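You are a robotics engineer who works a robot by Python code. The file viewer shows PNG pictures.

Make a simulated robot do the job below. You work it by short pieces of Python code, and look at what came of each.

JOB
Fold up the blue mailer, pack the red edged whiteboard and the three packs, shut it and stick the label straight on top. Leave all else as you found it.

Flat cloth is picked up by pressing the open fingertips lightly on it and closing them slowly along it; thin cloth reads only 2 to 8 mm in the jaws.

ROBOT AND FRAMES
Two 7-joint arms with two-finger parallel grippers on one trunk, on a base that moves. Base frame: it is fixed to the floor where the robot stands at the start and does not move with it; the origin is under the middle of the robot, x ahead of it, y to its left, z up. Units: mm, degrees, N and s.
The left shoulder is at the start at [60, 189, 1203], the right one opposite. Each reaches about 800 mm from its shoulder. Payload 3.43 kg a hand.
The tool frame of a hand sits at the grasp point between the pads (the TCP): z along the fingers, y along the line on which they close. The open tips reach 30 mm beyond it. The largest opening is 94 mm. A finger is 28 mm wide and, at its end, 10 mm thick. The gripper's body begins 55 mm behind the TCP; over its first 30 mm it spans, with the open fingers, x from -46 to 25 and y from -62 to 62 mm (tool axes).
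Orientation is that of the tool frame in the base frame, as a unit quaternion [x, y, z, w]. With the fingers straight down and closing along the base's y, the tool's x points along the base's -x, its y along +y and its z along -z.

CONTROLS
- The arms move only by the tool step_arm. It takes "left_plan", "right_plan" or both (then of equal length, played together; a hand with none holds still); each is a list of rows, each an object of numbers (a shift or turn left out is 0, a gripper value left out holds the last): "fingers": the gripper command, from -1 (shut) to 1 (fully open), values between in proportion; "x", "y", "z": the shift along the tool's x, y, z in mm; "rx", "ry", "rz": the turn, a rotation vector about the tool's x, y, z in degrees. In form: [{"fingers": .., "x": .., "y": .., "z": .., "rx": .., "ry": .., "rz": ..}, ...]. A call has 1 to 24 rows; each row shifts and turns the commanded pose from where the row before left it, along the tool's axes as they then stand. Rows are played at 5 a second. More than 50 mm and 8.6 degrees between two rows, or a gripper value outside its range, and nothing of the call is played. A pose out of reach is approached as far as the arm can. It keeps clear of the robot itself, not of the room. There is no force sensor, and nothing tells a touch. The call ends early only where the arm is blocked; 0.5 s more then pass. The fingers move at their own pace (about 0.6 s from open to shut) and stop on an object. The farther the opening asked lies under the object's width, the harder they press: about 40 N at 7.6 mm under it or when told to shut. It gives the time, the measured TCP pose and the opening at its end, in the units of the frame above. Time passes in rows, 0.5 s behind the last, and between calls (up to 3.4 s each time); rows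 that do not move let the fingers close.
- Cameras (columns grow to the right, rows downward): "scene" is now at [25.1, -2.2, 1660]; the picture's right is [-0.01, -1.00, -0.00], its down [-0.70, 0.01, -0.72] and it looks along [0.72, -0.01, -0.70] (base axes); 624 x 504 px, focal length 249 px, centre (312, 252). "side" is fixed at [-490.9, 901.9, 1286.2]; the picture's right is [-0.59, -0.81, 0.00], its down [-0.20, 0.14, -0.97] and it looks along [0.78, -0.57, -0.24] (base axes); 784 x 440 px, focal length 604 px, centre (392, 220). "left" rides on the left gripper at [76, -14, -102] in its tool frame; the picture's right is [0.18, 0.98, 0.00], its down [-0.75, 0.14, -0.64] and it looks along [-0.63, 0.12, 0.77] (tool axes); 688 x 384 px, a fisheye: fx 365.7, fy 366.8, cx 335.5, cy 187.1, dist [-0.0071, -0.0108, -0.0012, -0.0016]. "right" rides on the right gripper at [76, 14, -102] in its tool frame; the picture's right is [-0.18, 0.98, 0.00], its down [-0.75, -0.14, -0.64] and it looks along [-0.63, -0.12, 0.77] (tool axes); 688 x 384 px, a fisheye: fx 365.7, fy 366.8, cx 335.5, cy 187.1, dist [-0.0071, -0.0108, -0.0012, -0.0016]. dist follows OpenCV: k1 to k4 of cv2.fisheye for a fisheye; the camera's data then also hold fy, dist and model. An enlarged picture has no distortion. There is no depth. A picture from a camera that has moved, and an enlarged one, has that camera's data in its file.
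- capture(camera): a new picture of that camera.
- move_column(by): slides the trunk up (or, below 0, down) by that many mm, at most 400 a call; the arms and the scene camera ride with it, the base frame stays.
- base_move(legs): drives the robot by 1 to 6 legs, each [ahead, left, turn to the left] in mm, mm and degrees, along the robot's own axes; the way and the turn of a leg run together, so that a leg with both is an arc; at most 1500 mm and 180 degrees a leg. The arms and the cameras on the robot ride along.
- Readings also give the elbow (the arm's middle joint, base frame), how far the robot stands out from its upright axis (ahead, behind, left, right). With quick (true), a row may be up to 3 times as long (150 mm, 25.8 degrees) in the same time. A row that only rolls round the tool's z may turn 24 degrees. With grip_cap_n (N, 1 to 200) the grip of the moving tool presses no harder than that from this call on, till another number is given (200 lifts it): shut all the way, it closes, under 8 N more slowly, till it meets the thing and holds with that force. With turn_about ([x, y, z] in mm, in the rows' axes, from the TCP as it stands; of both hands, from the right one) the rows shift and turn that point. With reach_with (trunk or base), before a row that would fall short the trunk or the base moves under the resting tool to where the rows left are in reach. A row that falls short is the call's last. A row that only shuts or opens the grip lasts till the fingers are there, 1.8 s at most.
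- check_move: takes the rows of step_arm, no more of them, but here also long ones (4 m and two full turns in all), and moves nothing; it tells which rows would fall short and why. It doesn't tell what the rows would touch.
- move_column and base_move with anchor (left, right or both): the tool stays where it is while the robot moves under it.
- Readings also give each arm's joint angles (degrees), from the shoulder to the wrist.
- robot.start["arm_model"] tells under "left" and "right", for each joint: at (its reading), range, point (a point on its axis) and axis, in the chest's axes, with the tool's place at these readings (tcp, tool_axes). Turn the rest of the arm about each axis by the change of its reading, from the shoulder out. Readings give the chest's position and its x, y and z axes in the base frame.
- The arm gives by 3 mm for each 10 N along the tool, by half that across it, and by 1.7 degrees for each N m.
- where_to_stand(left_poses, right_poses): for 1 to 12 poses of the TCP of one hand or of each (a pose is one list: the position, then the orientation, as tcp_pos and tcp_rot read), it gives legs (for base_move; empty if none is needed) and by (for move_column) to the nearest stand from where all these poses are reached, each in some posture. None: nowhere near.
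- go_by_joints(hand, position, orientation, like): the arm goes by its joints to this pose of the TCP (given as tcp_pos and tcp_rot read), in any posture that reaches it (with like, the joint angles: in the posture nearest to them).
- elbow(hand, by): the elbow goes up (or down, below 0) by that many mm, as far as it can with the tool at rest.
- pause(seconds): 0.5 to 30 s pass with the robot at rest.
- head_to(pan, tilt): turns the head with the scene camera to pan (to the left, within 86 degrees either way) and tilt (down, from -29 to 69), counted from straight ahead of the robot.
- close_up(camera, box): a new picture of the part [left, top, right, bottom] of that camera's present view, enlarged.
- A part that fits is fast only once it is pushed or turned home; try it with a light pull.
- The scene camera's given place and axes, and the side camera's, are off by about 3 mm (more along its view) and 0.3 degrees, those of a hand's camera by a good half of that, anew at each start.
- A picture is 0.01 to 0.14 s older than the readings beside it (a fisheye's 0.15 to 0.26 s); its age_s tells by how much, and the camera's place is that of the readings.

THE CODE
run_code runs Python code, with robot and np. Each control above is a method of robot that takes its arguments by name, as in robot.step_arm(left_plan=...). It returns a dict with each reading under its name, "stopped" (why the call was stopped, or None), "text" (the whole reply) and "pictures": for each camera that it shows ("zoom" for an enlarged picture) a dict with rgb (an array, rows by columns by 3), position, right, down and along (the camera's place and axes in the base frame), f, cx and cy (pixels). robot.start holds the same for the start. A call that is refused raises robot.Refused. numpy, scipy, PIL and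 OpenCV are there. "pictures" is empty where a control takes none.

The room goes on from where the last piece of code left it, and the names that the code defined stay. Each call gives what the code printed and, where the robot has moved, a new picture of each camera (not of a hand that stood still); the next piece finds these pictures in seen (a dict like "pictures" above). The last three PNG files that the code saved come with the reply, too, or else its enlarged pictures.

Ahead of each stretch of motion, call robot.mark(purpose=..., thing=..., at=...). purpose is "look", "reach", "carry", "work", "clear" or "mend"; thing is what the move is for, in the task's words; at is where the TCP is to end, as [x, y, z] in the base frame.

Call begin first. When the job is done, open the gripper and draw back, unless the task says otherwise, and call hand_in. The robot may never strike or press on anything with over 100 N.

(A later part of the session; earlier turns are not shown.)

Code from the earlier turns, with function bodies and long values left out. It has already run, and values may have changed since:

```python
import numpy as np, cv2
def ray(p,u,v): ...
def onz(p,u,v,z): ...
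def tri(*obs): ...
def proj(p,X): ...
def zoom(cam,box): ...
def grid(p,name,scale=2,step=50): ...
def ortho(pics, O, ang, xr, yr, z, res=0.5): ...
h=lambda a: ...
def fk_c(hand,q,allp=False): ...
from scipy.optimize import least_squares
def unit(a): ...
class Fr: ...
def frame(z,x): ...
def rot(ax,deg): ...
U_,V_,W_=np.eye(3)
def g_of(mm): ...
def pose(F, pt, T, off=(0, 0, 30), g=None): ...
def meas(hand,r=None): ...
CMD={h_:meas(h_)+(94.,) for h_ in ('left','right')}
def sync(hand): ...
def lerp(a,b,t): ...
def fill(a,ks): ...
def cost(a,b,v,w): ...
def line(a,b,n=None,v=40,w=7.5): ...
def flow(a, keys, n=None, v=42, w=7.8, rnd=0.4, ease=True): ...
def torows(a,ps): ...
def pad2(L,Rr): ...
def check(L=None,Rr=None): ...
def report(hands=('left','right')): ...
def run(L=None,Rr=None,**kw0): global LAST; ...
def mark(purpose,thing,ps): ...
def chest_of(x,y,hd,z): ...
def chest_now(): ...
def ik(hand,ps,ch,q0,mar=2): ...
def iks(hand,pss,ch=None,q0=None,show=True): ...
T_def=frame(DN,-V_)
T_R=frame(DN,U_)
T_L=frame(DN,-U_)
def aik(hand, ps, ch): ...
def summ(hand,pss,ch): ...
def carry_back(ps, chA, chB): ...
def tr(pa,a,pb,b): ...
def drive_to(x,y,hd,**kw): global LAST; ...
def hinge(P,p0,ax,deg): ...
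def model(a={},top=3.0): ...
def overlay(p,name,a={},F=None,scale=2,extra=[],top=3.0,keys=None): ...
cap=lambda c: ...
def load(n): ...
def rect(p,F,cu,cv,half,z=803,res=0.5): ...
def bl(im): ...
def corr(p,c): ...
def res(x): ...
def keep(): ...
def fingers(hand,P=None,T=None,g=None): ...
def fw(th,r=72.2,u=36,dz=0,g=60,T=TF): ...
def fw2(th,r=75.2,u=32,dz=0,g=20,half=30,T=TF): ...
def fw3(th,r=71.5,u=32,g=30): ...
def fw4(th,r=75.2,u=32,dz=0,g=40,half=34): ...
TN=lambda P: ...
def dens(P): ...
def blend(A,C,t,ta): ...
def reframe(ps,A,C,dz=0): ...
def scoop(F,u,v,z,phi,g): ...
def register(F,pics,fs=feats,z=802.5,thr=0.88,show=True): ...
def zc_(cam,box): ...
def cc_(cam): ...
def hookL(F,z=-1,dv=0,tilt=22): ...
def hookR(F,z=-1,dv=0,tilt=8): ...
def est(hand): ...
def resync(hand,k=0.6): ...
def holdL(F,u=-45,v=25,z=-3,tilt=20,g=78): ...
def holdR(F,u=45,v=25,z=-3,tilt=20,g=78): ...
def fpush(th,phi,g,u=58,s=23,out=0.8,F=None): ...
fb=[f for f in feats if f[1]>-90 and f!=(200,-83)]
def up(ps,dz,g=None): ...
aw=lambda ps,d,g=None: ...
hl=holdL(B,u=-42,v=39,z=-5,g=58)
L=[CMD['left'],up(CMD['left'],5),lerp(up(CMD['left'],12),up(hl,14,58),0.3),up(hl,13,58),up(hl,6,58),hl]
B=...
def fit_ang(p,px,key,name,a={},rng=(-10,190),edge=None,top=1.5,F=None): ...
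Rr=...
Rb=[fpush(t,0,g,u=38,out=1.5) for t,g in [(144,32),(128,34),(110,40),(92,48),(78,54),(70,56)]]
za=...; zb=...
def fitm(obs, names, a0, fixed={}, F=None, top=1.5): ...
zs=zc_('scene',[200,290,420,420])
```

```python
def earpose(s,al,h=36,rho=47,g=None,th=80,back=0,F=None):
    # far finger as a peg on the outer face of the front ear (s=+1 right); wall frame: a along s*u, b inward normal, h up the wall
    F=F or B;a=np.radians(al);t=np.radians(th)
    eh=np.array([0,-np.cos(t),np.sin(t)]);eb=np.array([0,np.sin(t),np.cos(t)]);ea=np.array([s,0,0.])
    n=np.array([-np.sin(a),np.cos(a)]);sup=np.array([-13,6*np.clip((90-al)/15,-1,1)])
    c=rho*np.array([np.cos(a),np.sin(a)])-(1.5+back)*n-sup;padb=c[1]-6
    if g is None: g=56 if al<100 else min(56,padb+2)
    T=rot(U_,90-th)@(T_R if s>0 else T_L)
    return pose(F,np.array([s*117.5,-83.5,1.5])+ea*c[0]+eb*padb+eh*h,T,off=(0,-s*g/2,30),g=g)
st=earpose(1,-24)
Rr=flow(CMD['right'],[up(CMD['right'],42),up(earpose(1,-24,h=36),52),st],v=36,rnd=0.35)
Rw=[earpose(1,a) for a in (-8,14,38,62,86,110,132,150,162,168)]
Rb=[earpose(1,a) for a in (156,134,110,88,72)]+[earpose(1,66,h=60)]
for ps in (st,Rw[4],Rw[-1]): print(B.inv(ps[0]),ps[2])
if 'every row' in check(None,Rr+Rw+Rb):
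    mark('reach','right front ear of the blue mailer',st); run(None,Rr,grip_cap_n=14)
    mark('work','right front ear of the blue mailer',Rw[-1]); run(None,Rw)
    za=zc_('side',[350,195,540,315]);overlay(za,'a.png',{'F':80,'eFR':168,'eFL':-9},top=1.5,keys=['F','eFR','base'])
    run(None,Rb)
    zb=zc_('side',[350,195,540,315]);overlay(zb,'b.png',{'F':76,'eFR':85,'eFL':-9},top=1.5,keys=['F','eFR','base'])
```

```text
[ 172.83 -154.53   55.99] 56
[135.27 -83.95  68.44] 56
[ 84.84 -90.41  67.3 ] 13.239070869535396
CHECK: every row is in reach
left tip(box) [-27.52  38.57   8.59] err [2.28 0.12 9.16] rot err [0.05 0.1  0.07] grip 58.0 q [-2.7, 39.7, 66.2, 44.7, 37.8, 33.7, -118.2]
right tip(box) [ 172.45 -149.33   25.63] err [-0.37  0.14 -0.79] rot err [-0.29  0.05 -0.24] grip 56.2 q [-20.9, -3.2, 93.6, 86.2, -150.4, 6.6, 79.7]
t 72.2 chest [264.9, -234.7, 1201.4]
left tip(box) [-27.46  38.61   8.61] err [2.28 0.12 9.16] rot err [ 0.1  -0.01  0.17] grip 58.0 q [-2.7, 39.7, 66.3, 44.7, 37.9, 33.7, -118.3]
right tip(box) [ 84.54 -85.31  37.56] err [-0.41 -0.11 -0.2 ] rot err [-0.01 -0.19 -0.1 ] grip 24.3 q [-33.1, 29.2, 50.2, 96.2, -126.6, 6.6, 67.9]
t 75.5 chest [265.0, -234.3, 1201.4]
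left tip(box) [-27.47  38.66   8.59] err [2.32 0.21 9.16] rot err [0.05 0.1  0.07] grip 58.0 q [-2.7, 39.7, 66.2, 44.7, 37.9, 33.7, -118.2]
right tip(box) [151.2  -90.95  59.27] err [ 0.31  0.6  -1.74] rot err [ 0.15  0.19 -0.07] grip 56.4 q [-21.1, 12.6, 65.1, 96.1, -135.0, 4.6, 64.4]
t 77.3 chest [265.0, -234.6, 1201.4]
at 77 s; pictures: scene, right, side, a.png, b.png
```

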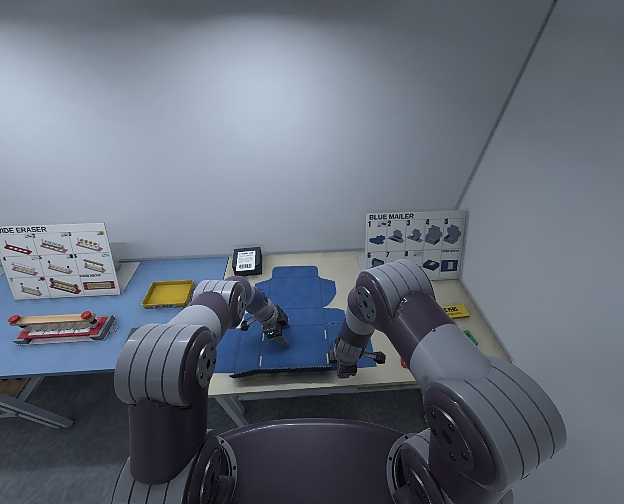

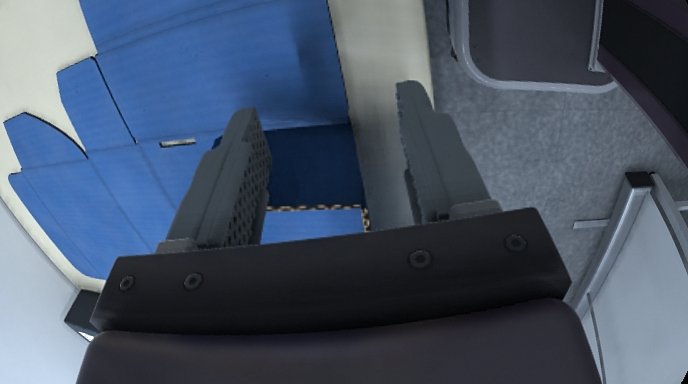

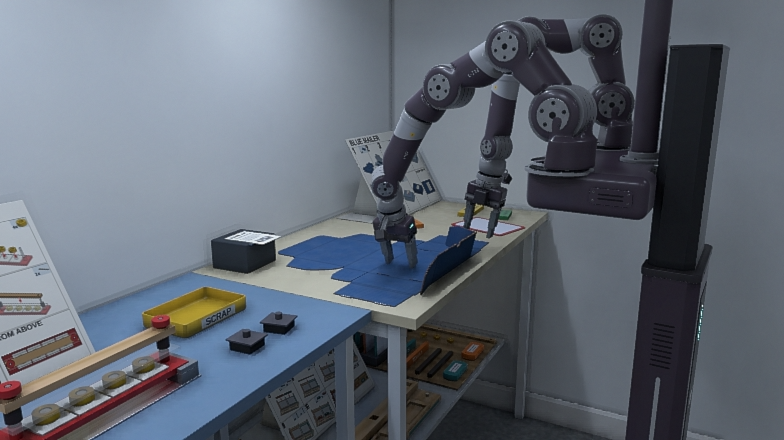

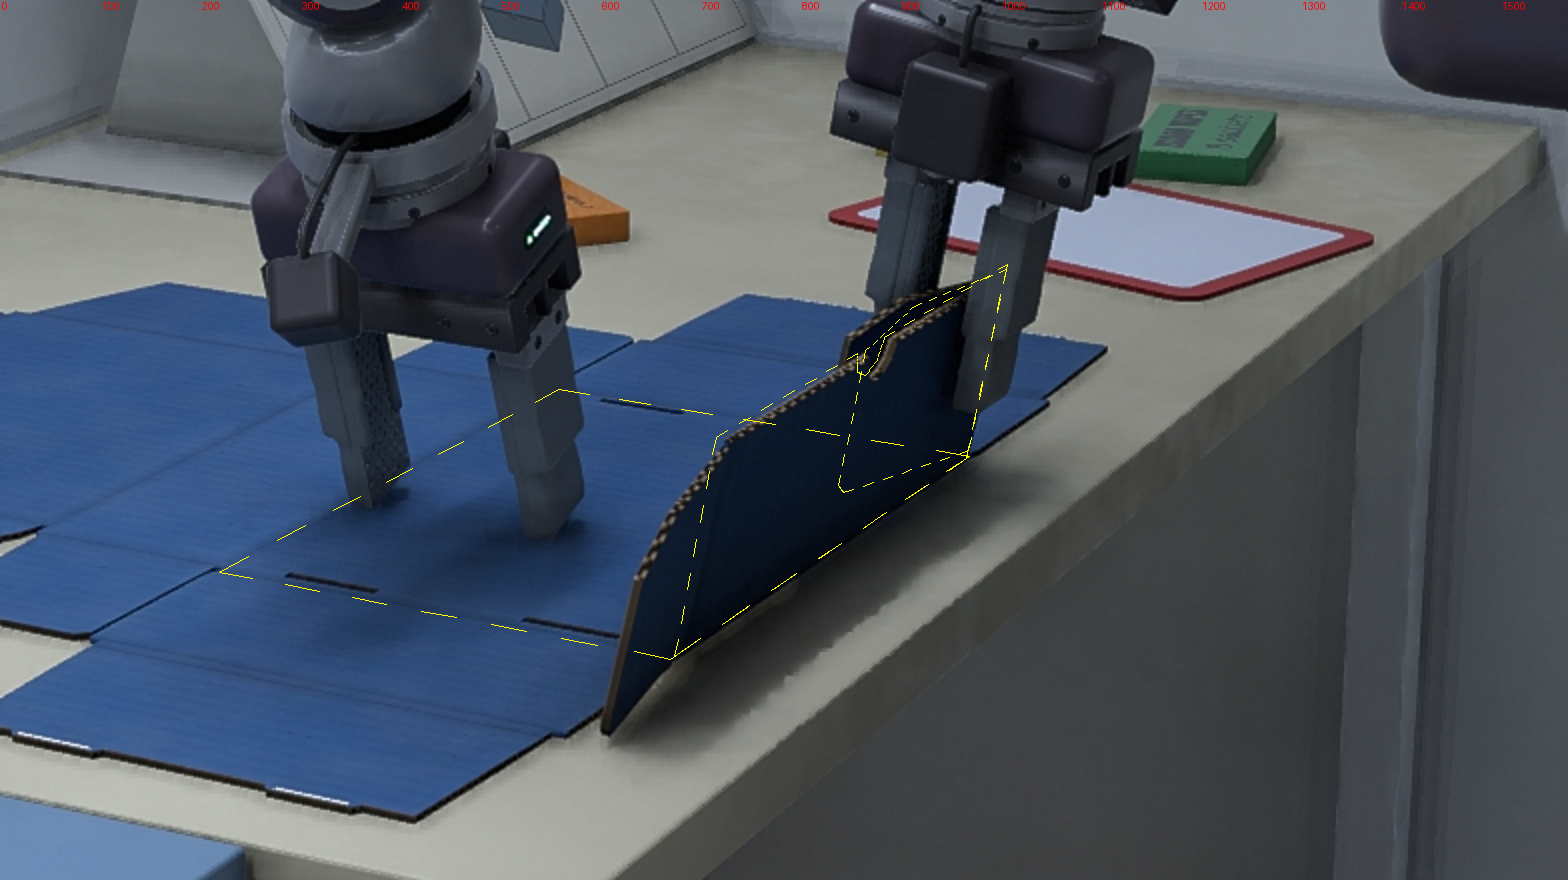

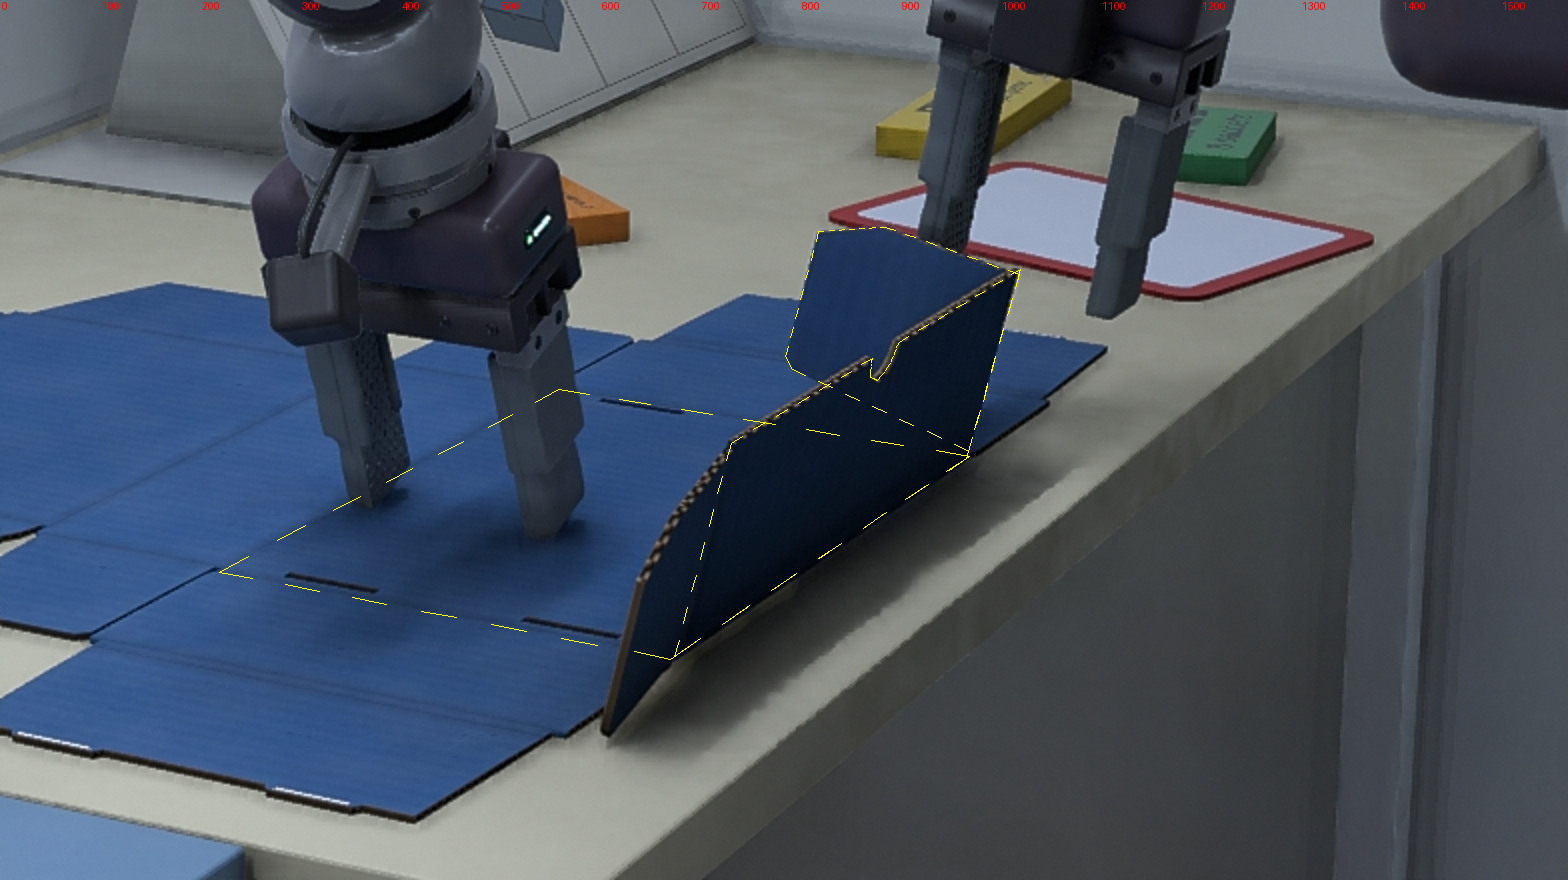

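```python
def bear(s,al,r=74.5,g=50,phi=4.5,v=106,dz=0,F=None):
    F=F or B;a=np.radians(al);e=np.array([s*np.cos(a),0,np.sin(a)]);n=np.array([s*np.sin(a),0,-np.cos(a)])
    k=1.0 if al<100 else 1.5
    return pose(F,np.array([s*117.5,v,1.5+dz])+e*r+n*k,rot(V_,s*phi)@T_def,off=(0,-s*g/2,30),g=g)
pre=bear(1,0,r=87,dz=6)
Rr=flow(CMD['right'],[up(CMD['right'],18),up(pre,45),pre],v=40)
if 'every row' in check(None,Rr):
    mark('reach','right back ear of the blue mailer',pre); run(None,Rr,grip_cap_n=200); resync('right')
    B=register(B,[zc_('scene',[200,240,420,420]),zc_('side',[275,205,505,330])],fb)
    overlay(zc_('right',[190,20,450,200]),'a.png',{'F':76,'eFR':85},extra=fingers('right'))
```

```text
CHECK: every row is in reach
left tip(box) [-27.47  38.66   8.59] err [2.32 0.21 9.16] rot err [0.05 0.1  0.07] grip 58.0 q [-2.7, 40.7, 66.2, 44.0, 38.1, 33.4, -118.5]
right tip(box) [179.33 105.47   5.49] err [-0.23 -0.6  -2.97] rot err [ 0.12  0.04 -0.31] grip 50.6 q [-6.4, 83.3, -16.7, 82.8, 8.9, 30.4, -2.7]
t 82.3 chest [265.1, -235.3, 1206.6]
right read-cmd [-0.23 -0.6  -2.97] cam-cmd [ 0.93  0.64 -0.2 ]
shift [0.47 0.58 0.2 ] [(np.float64(0.0), 12, array([-0.9, -0.6])), (np.float64(1.0), 13, array([0.8, 0.6]))]
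at 82 s; pictures: scene, right, side, a.png
```

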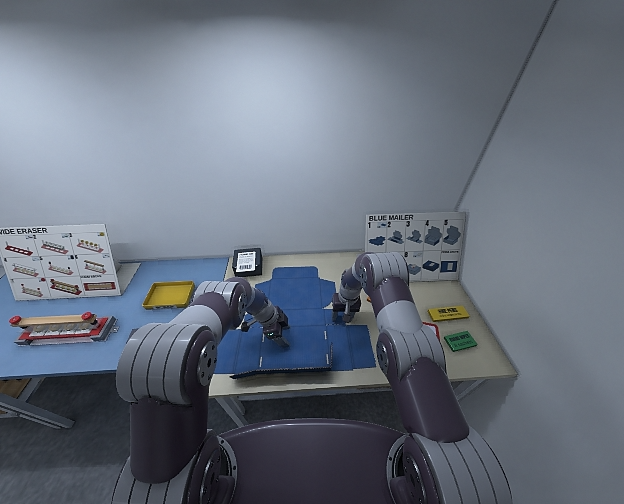

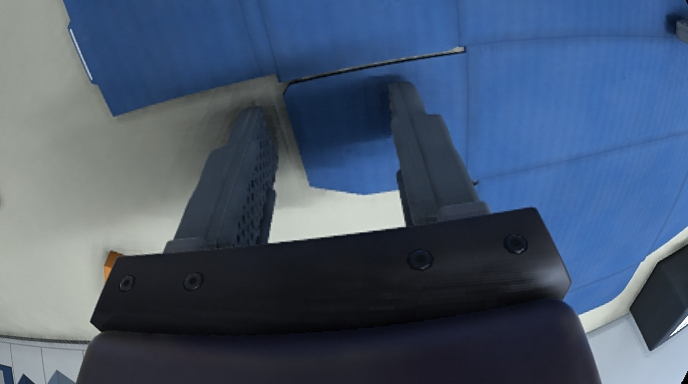

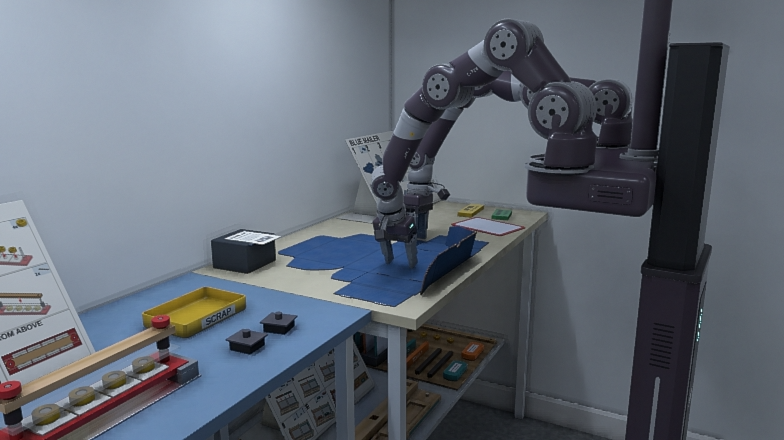

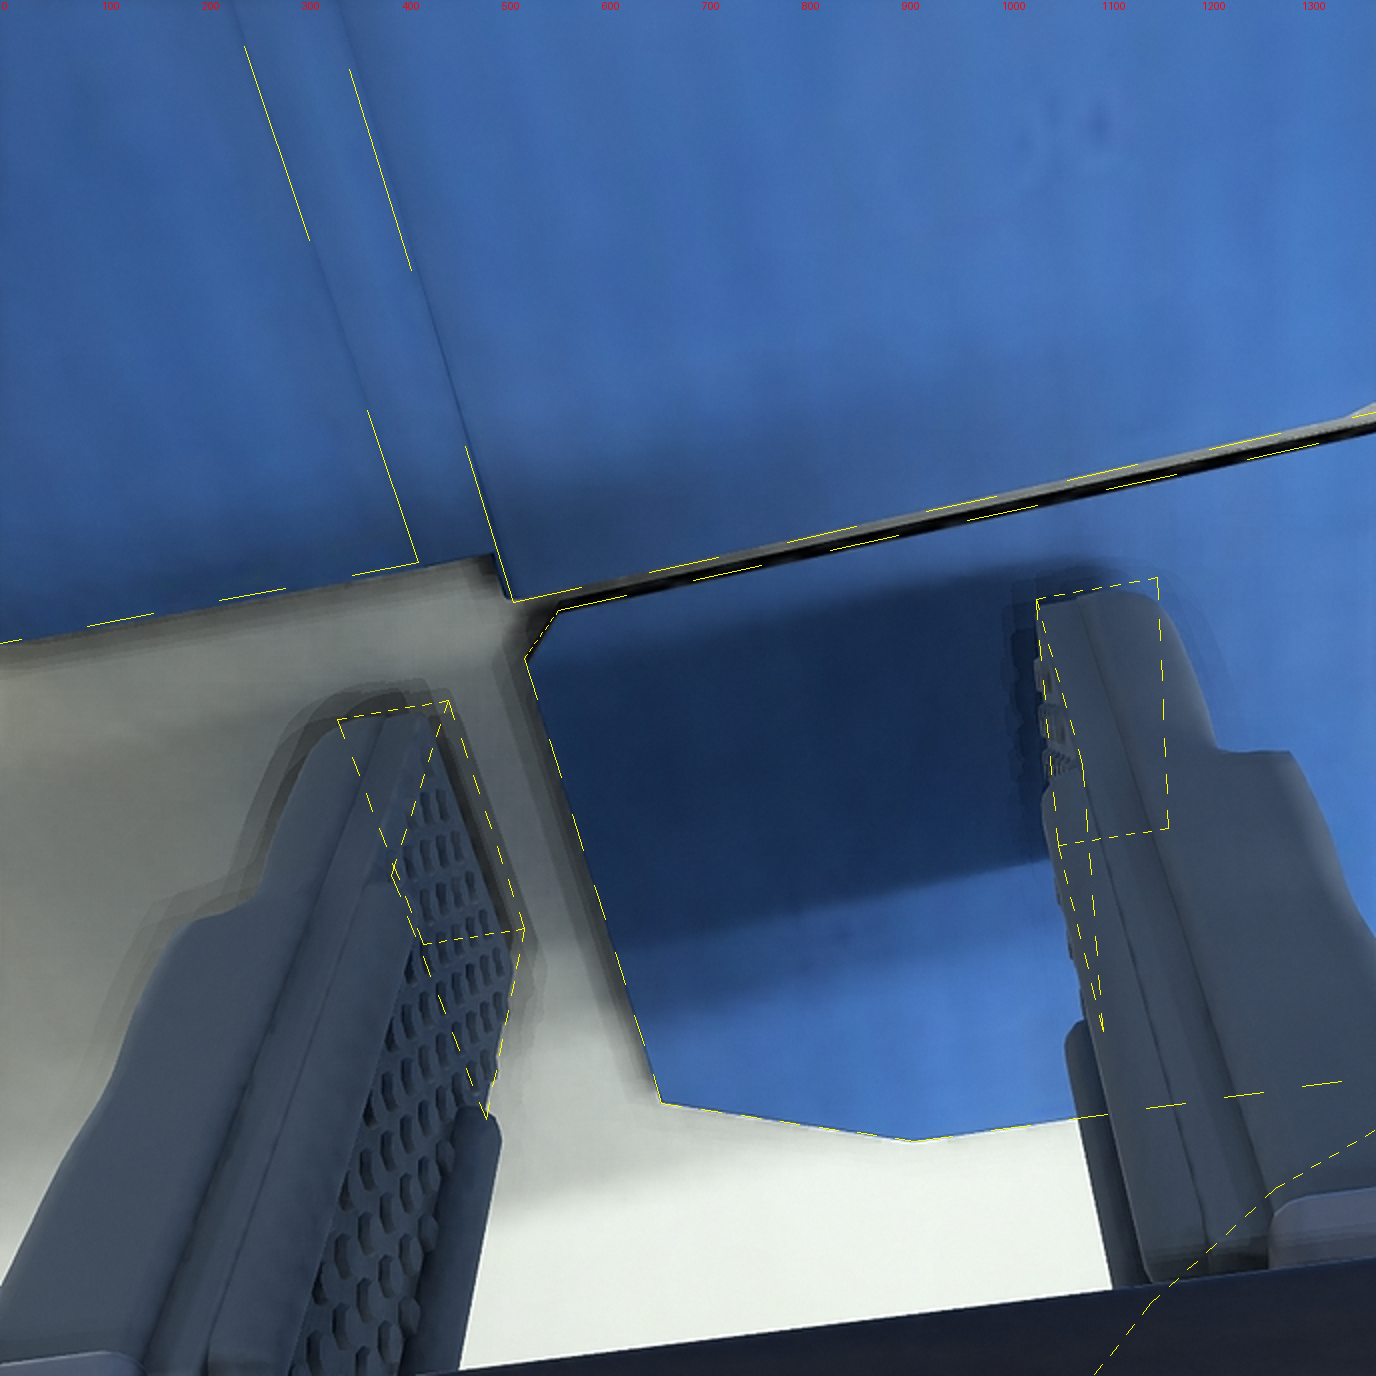

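```python
Rr=[bear(1,0,r=83,dz=-1.2),bear(1,0,r=78,dz=-1.8),bear(1,0,dz=-1.8),bear(1,0,dz=-1.5)]+[bear(1,a) for a in (1.5,5,11,19,29,40,51,62,70)]
if 'every row' in check(None,Rr):
    mark('work','right back ear of the blue mailer',Rr[-1]); run(None,Rr)
    overlay(zc_('right',[190,20,450,200]),'a.png',{'F':76,'eFR':85,'eBR':70},top=1.5)
```

```text
CHECK: every row is in reach
left tip(box) [-30.13  39.26   7.88] err [0.04 1.22 8.46] rot err [0.12 0.16 0.24] grip 58.2 q [-2.7, 40.9, 66.1, 44.0, 38.0, 33.4, -118.3]
right tip(box) [121.14 107.61  75.27] err [1.81 1.6  2.17] rot err [-0.   -0.63 -0.06] grip 50.7 q [-13.5, 74.8, -17.5, 85.6, 6.4, 36.5, 6.6]
t 85.3 chest [263.5, -235.4, 1206.2]
at 85 s; pictures: scene, right, side, a.png
```

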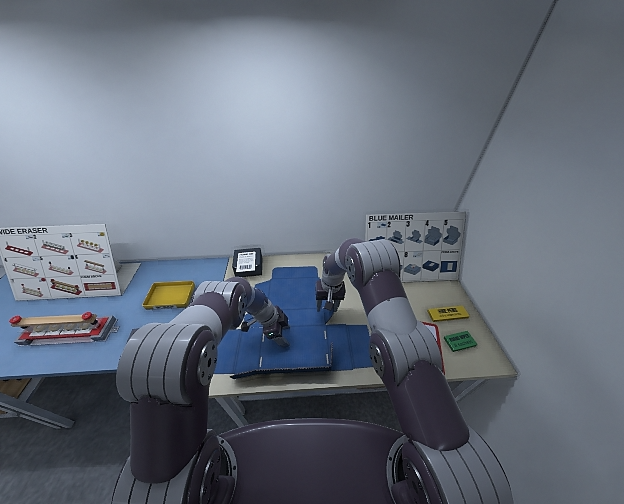

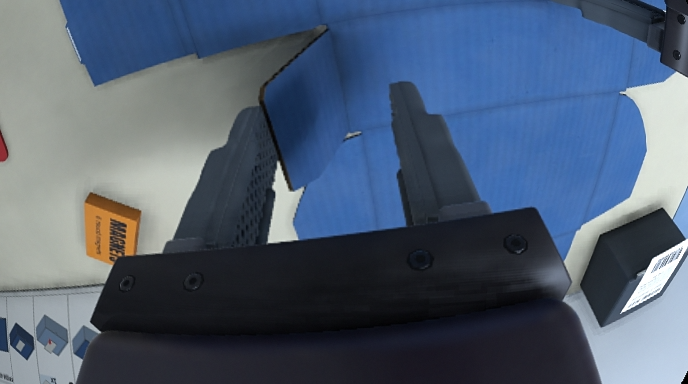

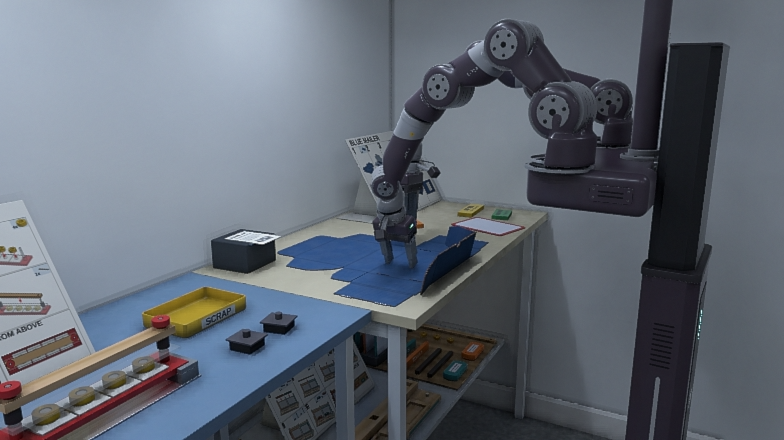

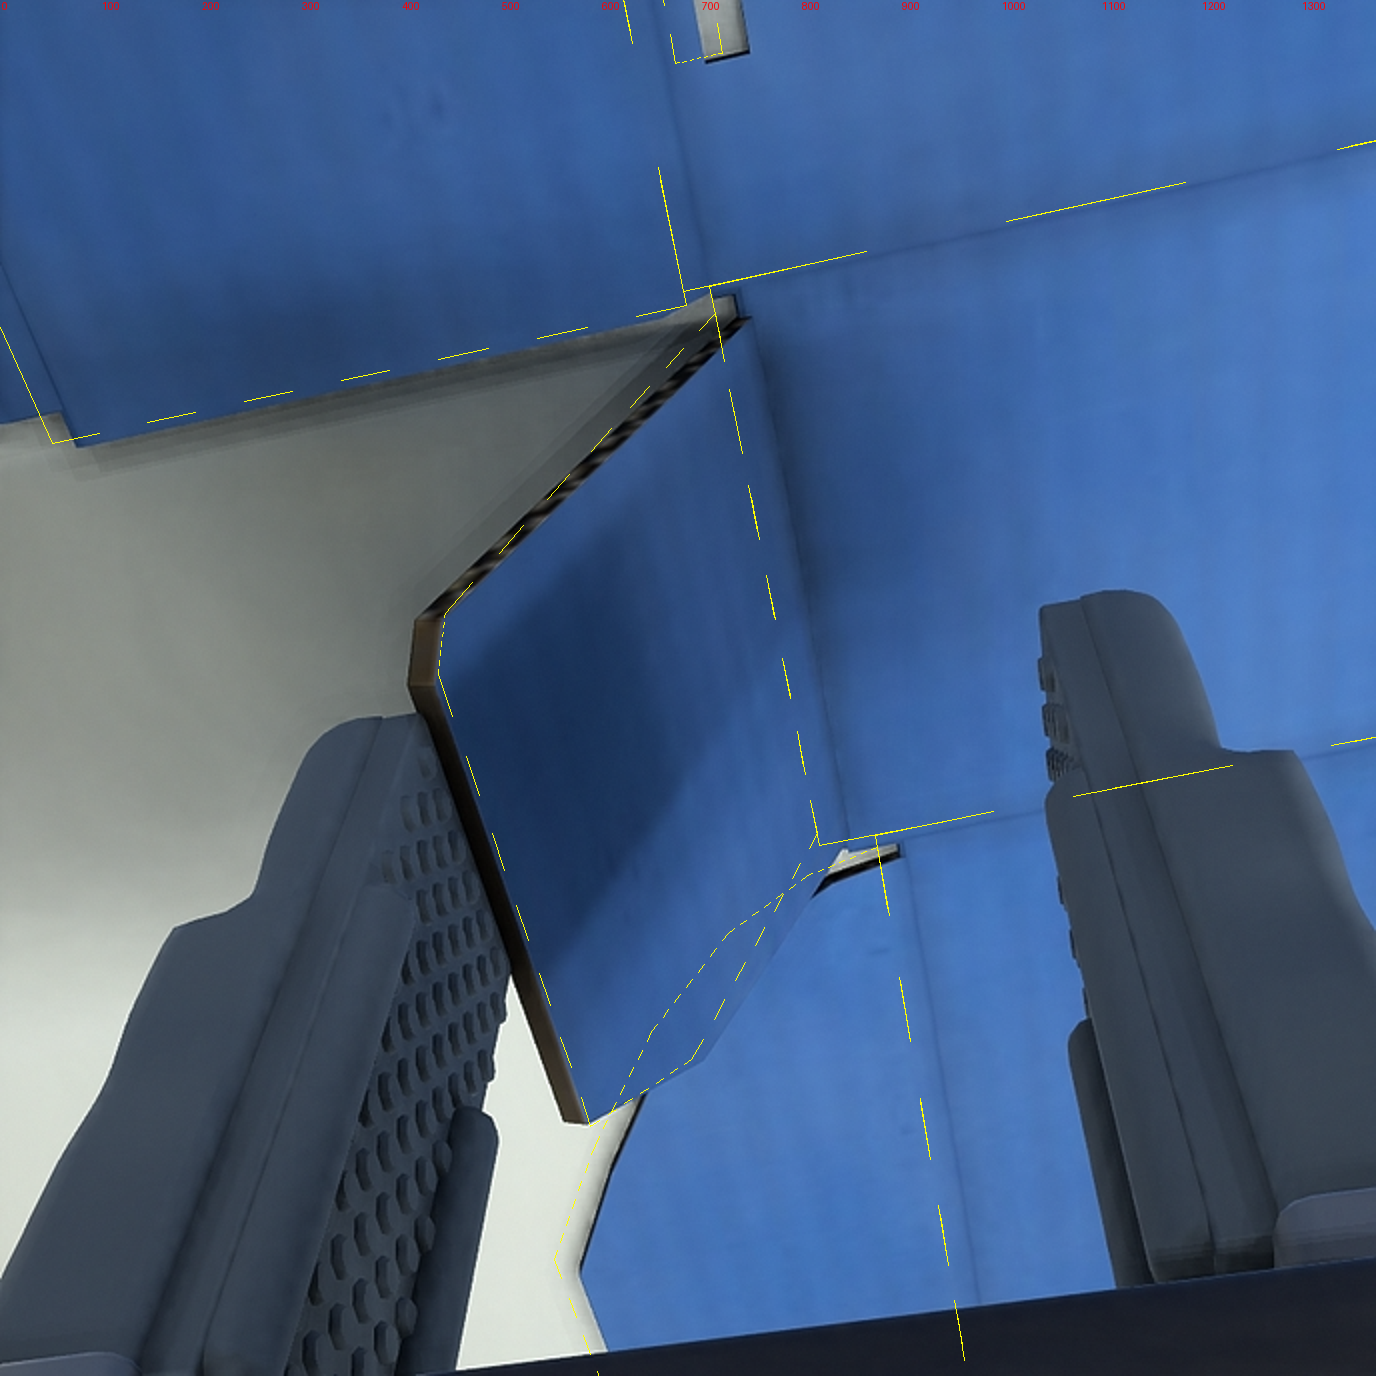

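```python
B=register(B,[zc_('scene',[200,240,420,420]),zc_('side',[275,205,505,330])],fb)
seq=[(80,76,50,4.5,106),(92,75,50,4.5,106),(104,74,50,4.5,106),(117,72,50,5,106),(130,68,44,6,106),(143,64,36,8,108),(154,61,32,10,110),(163,60,32,10,112),(168,60,32,10,112)]
Rr=[bear(1,a,r=r,g=g,phi=p,v=v) for a,r,g,p,v in seq]
Rb=[bear(1,a,r=60,g=g,phi=p,v=112) for a,g,p in [(160,32,10),(140,36,9),(116,42,7),(94,48,5),(76,52,4)]]+[up(bear(1,70,r=62,g=54,phi=4,v=112),14)]
if 'every row' in check(None,Rr+Rb):
    mark('work','right back ear of the blue mailer',Rr[-1]); run(None,Rr)
    overlay(cc_('right'),'a.png',{'F':76,'eFR':85,'eBR':166},top=1.5)
    run(None,Rb)
    overlay(cc_('right'),'b.png',{'F':76,'eFR':85,'eBR':88},top=1.5)
```

```text
shift [-0.82  0.32  0.14] [(np.float64(0.0), 8, array([ 0.2, -0.6])), (np.float64(1.0), 11, array([0.9, 0.4]))]
CHECK: every row is in reach
left tip(box) [-29.23  39.03   7.91] err [-0.05  1.26  8.46] rot err [0.09 0.01 0.23] grip 58.2 q [-2.7, 40.7, 66.2, 44.0, 38.2, 33.4, -118.4]
right tip(box) [ 42.76 111.61  18.74] err [-0.67 -0.34  0.54] rot err [-0.15 -0.12 -0.34] grip 31.7 q [-19.2, 86.0, -15.9, 71.3, 15.9, 36.9, 5.0]
t 88.0 chest [264.5, -233.3, 1206.7]
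left tip(box) [-29.23  39.03   7.91] err [-0.05  1.26  8.46] rot err [0.09 0.01 0.23] grip 58.2 q [-2.7, 40.7, 66.2, 44.0, 38.1, 33.4, -118.4]
right tip(box) [113.89 112.97  74.27] err [ 1.16  1.19 -1.03] rot err [-0.45 -0.04 -0.3 ] grip 53.8 q [-14.3, 74.9, -15.0, 81.2, 6.2, 38.6, 7.8]
t 90.0 chest [264.6, -233.4, 1206.6]
at 90 s; pictures: scene, right, side, a.png, b.png
```

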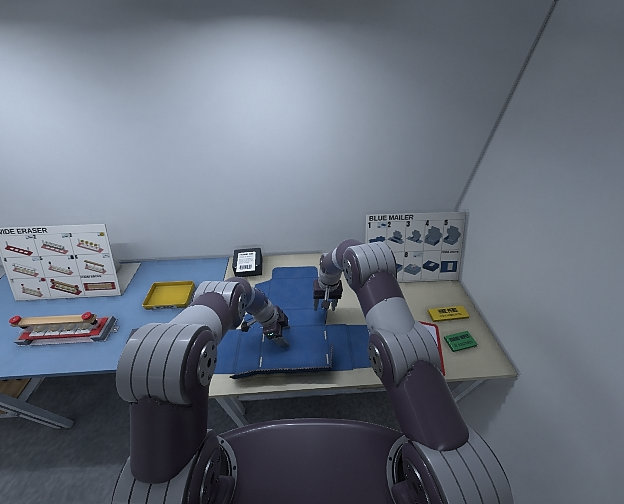

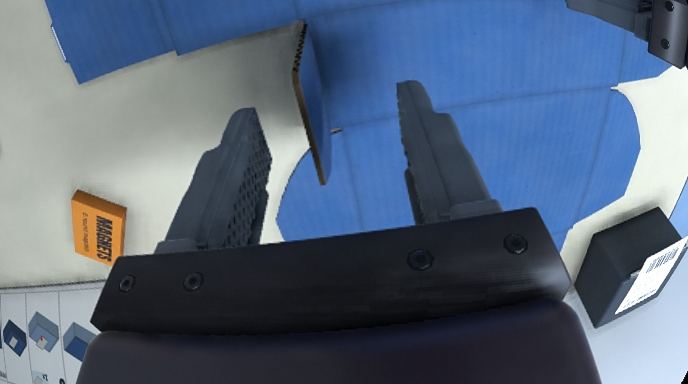

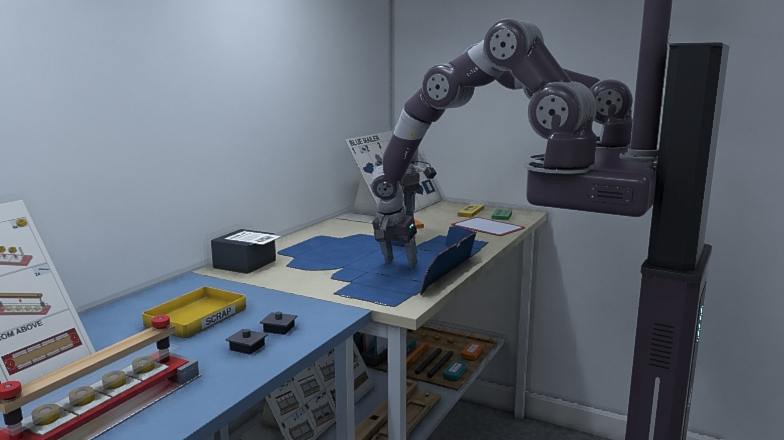

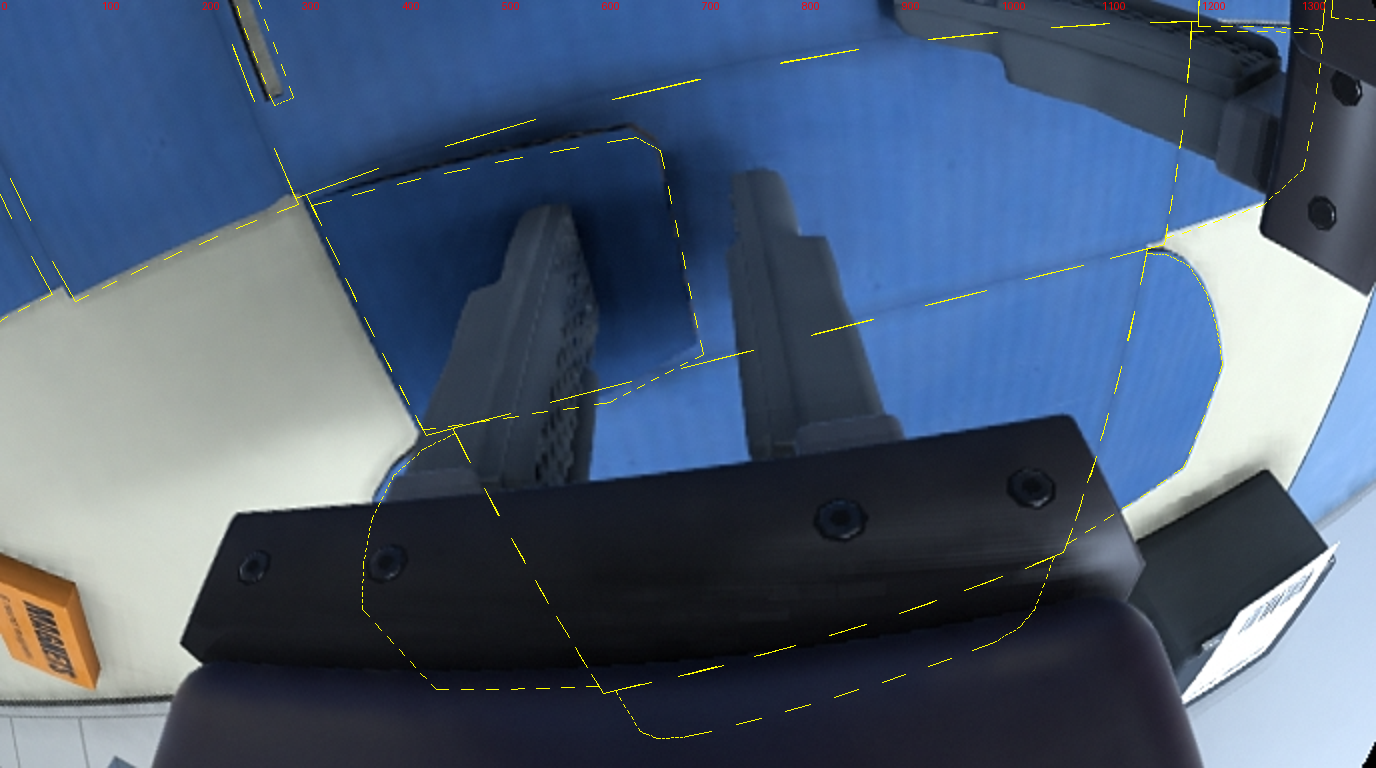

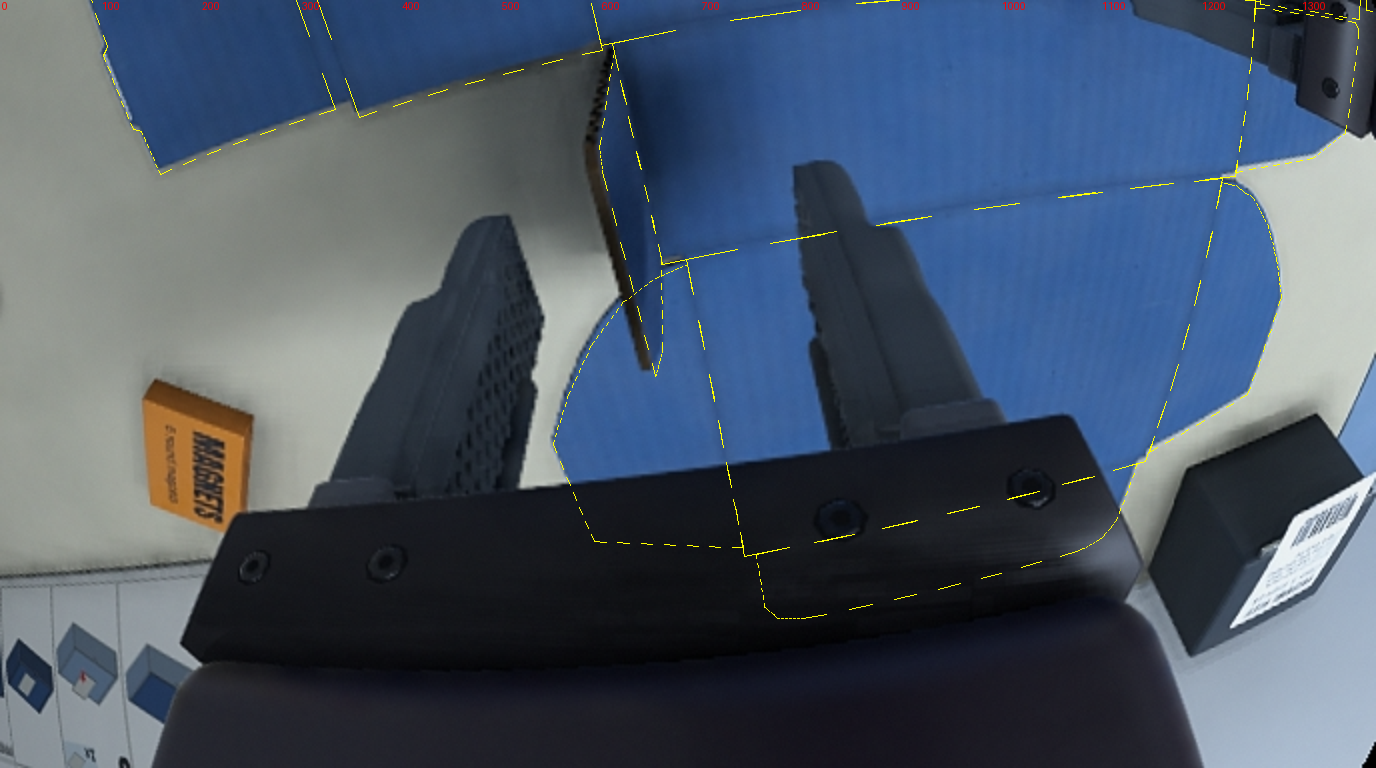

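```python
def inner(s,ps,dl=4.5,g=50,phi=4.5,v=8,dz=0,F=None):
    F=F or B;a=np.radians(ps);e=lambda x:np.array([s*np.cos(x),0,np.sin(x)]);n=np.array([s*np.sin(a),0,-np.cos(a)])
    return pose(F,np.array([s*196.5,v,1.5+dz])+6.5*e(a/2)+(73-dl)*e(a)+n,rot(V_,s*phi)@T_def,off=(0,-s*g/2,30),g=g)
pre=inner(1,0,dl=-8,dz=6)
Rr=flow(CMD['right'],[aw(CMD['right'],(5,0,26)),aw(CMD['right'],(70,-10,26)),up(pre,35),pre],v=40)
if 'every row' in check(None,Rr):
    mark('reach','right side panel of the blue mailer',pre); run(None,Rr); resync('right')
    B=register(B,[zc_('scene',[200,240,420,420]),zc_('side',[275,205,505,330])],fb)
    overlay(zc_('right',[190,20,450,200]),'a.png',{'F':76,'eFR':85,'eBR':87},extra=fingers('right'))
```

```text
CHECK: every row is in reach
left tip(box) [-29.24  39.09   7.89] err [-0.01  1.35  8.46] rot err [0.03 0.1  0.22] grip 58.2 q [-2.7, 40.8, 66.1, 44.0, 38.0, 33.3, -118.3]
right tip(box) [258.01   7.08   6.5 ] err [-0.94 -0.77 -1.97] rot err [-0.27  0.25  0.06] grip 50.0 q [4.1, 67.9, -2.0, 103.6, 22.3, 12.1, -28.0]
t 92.2 chest [264.2, -235.7, 1206.1]
right read-cmd [-0.94 -0.77 -1.97] cam-cmd [ 0.33 -0.91 -1.65]
shift [0.66 0.14 0.05] [(np.float64(0.0), 9, array([-1. , -0.7])), (np.float64(1.0), 11, array([1.5, 0.5]))]
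at 92 s; pictures: scene, right, side, a.png
```

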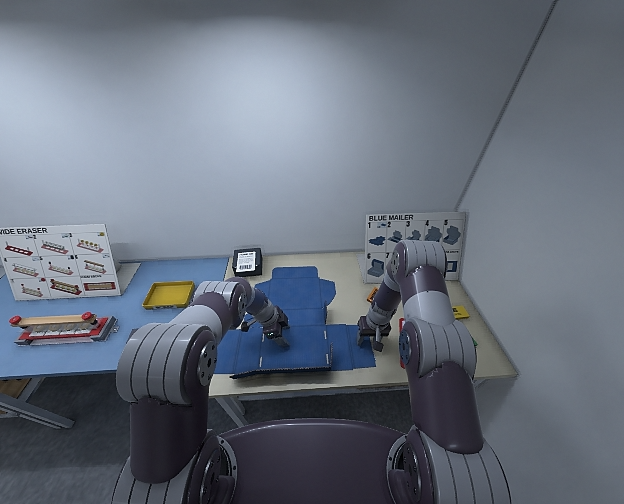

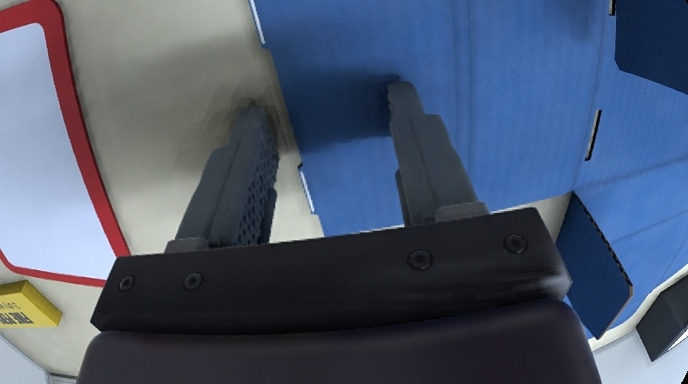

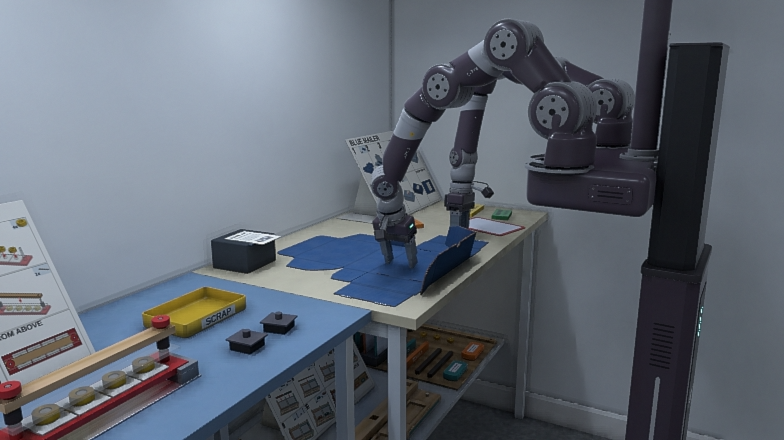

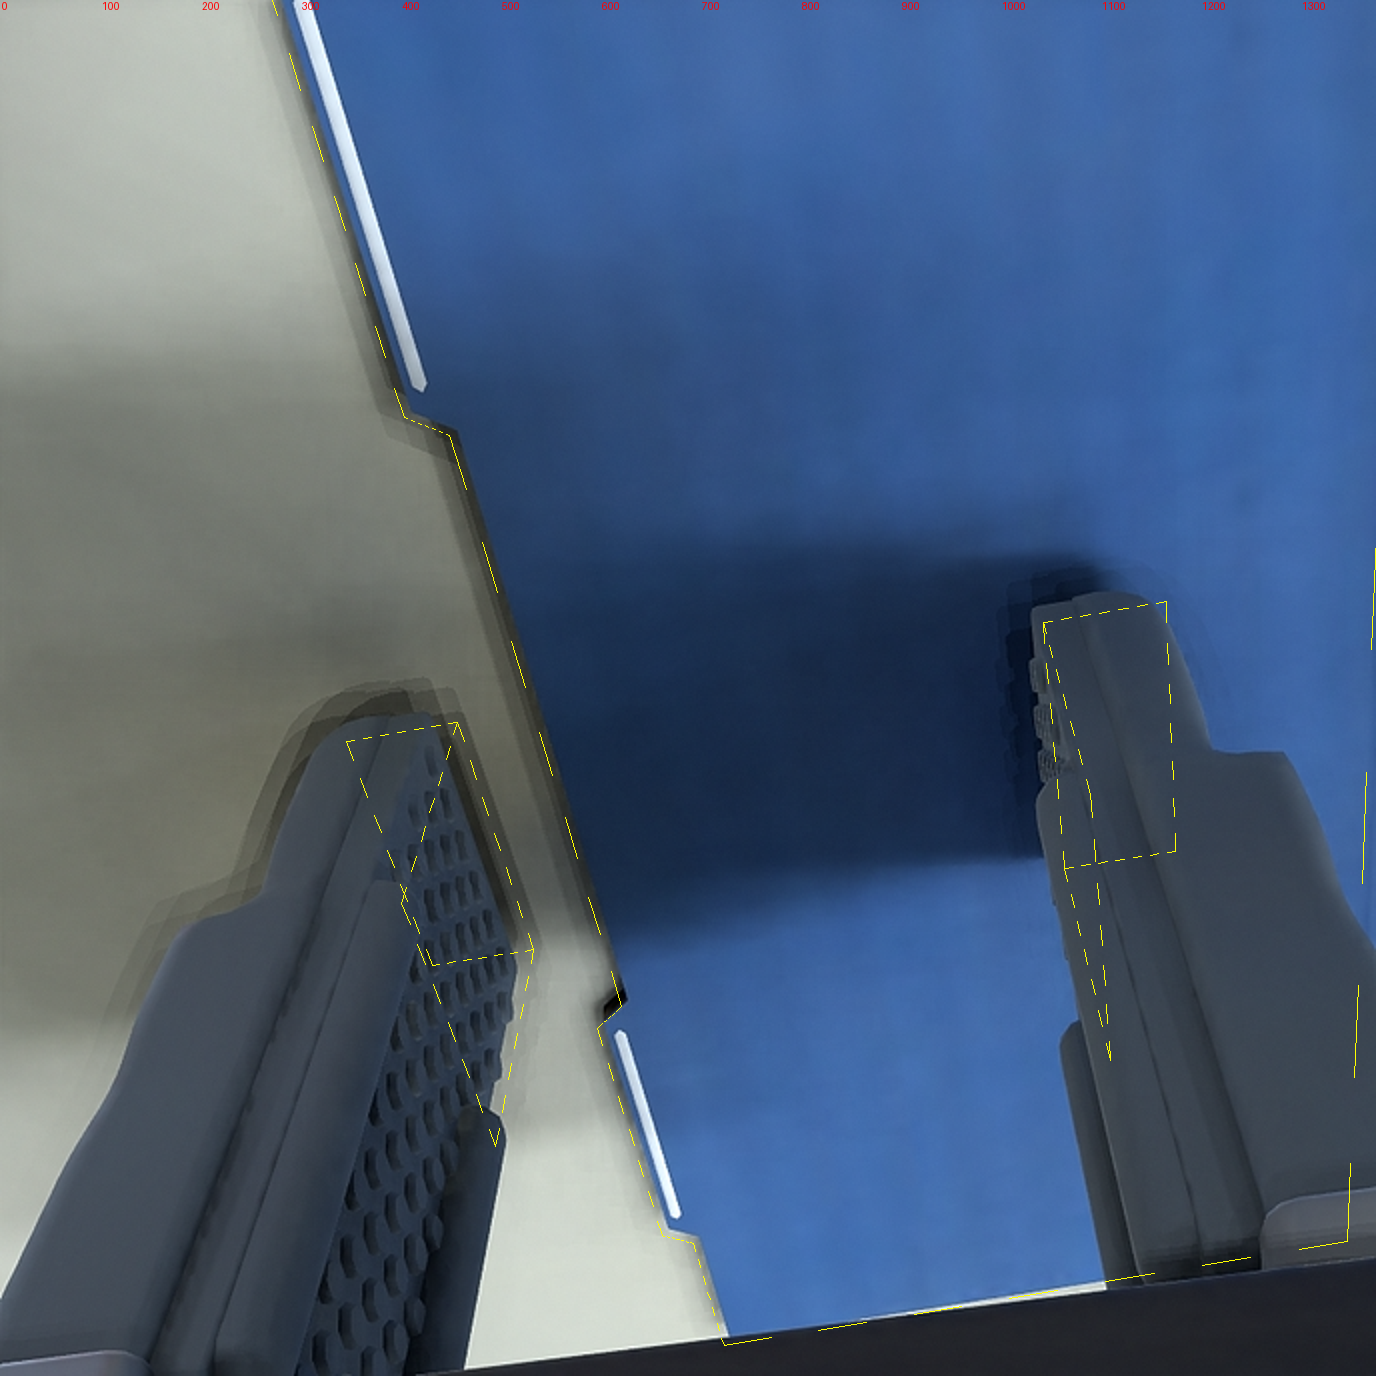

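```python
Rr=[inner(1,0,dl=-4,dz=-1.0),inner(1,0,dl=1,dz=-1.5),inner(1,0,dl=3.4,dz=-1.4)]+[inner(1,a,dl=d) for a,d in [(0.5,4),(3,5),(8,5.5),(16,5.5),(27,5.5),(39,5.5),(52,5.5),(65,5.5),(78,5.5),(89,5.5),(96,5.5)]]
if 'every row' in check(None,Rr):
    mark('work','right side panel of the blue mailer',Rr[-1]); run(None,Rr)
    overlay(cc_('right'),'a.png',{'F':76,'eFR':85,'eBR':87,'IR':96},top=1.5)
    overlay(zc_('side',[380,185,540,285]),'b.png',{'F':76,'eFR':85,'eBR':87,'IR':96},top=1.5,keys=['IR','SR'])
```

```text
CHECK: every row is in reach
left tip(box) [-29.9   39.04   7.91] err [-0.1   1.39  8.46] rot err [0.09 0.01 0.23] grip 58.2 q [-2.7, 40.7, 66.2, 44.0, 38.1, 33.4, -118.4]
right tip(box) [169.81   8.33  75.89] err [-0.13  0.39  0.37] rot err [-0.13 -0.14 -0.25] grip 50.0 q [-9.0, 57.1, -3.7, 109.9, 15.1, 16.9, -7.3]
t 95.4 chest [264.1, -235.3, 1206.0]
at 95 s; pictures: scene, right, side, a.png, b.png
```

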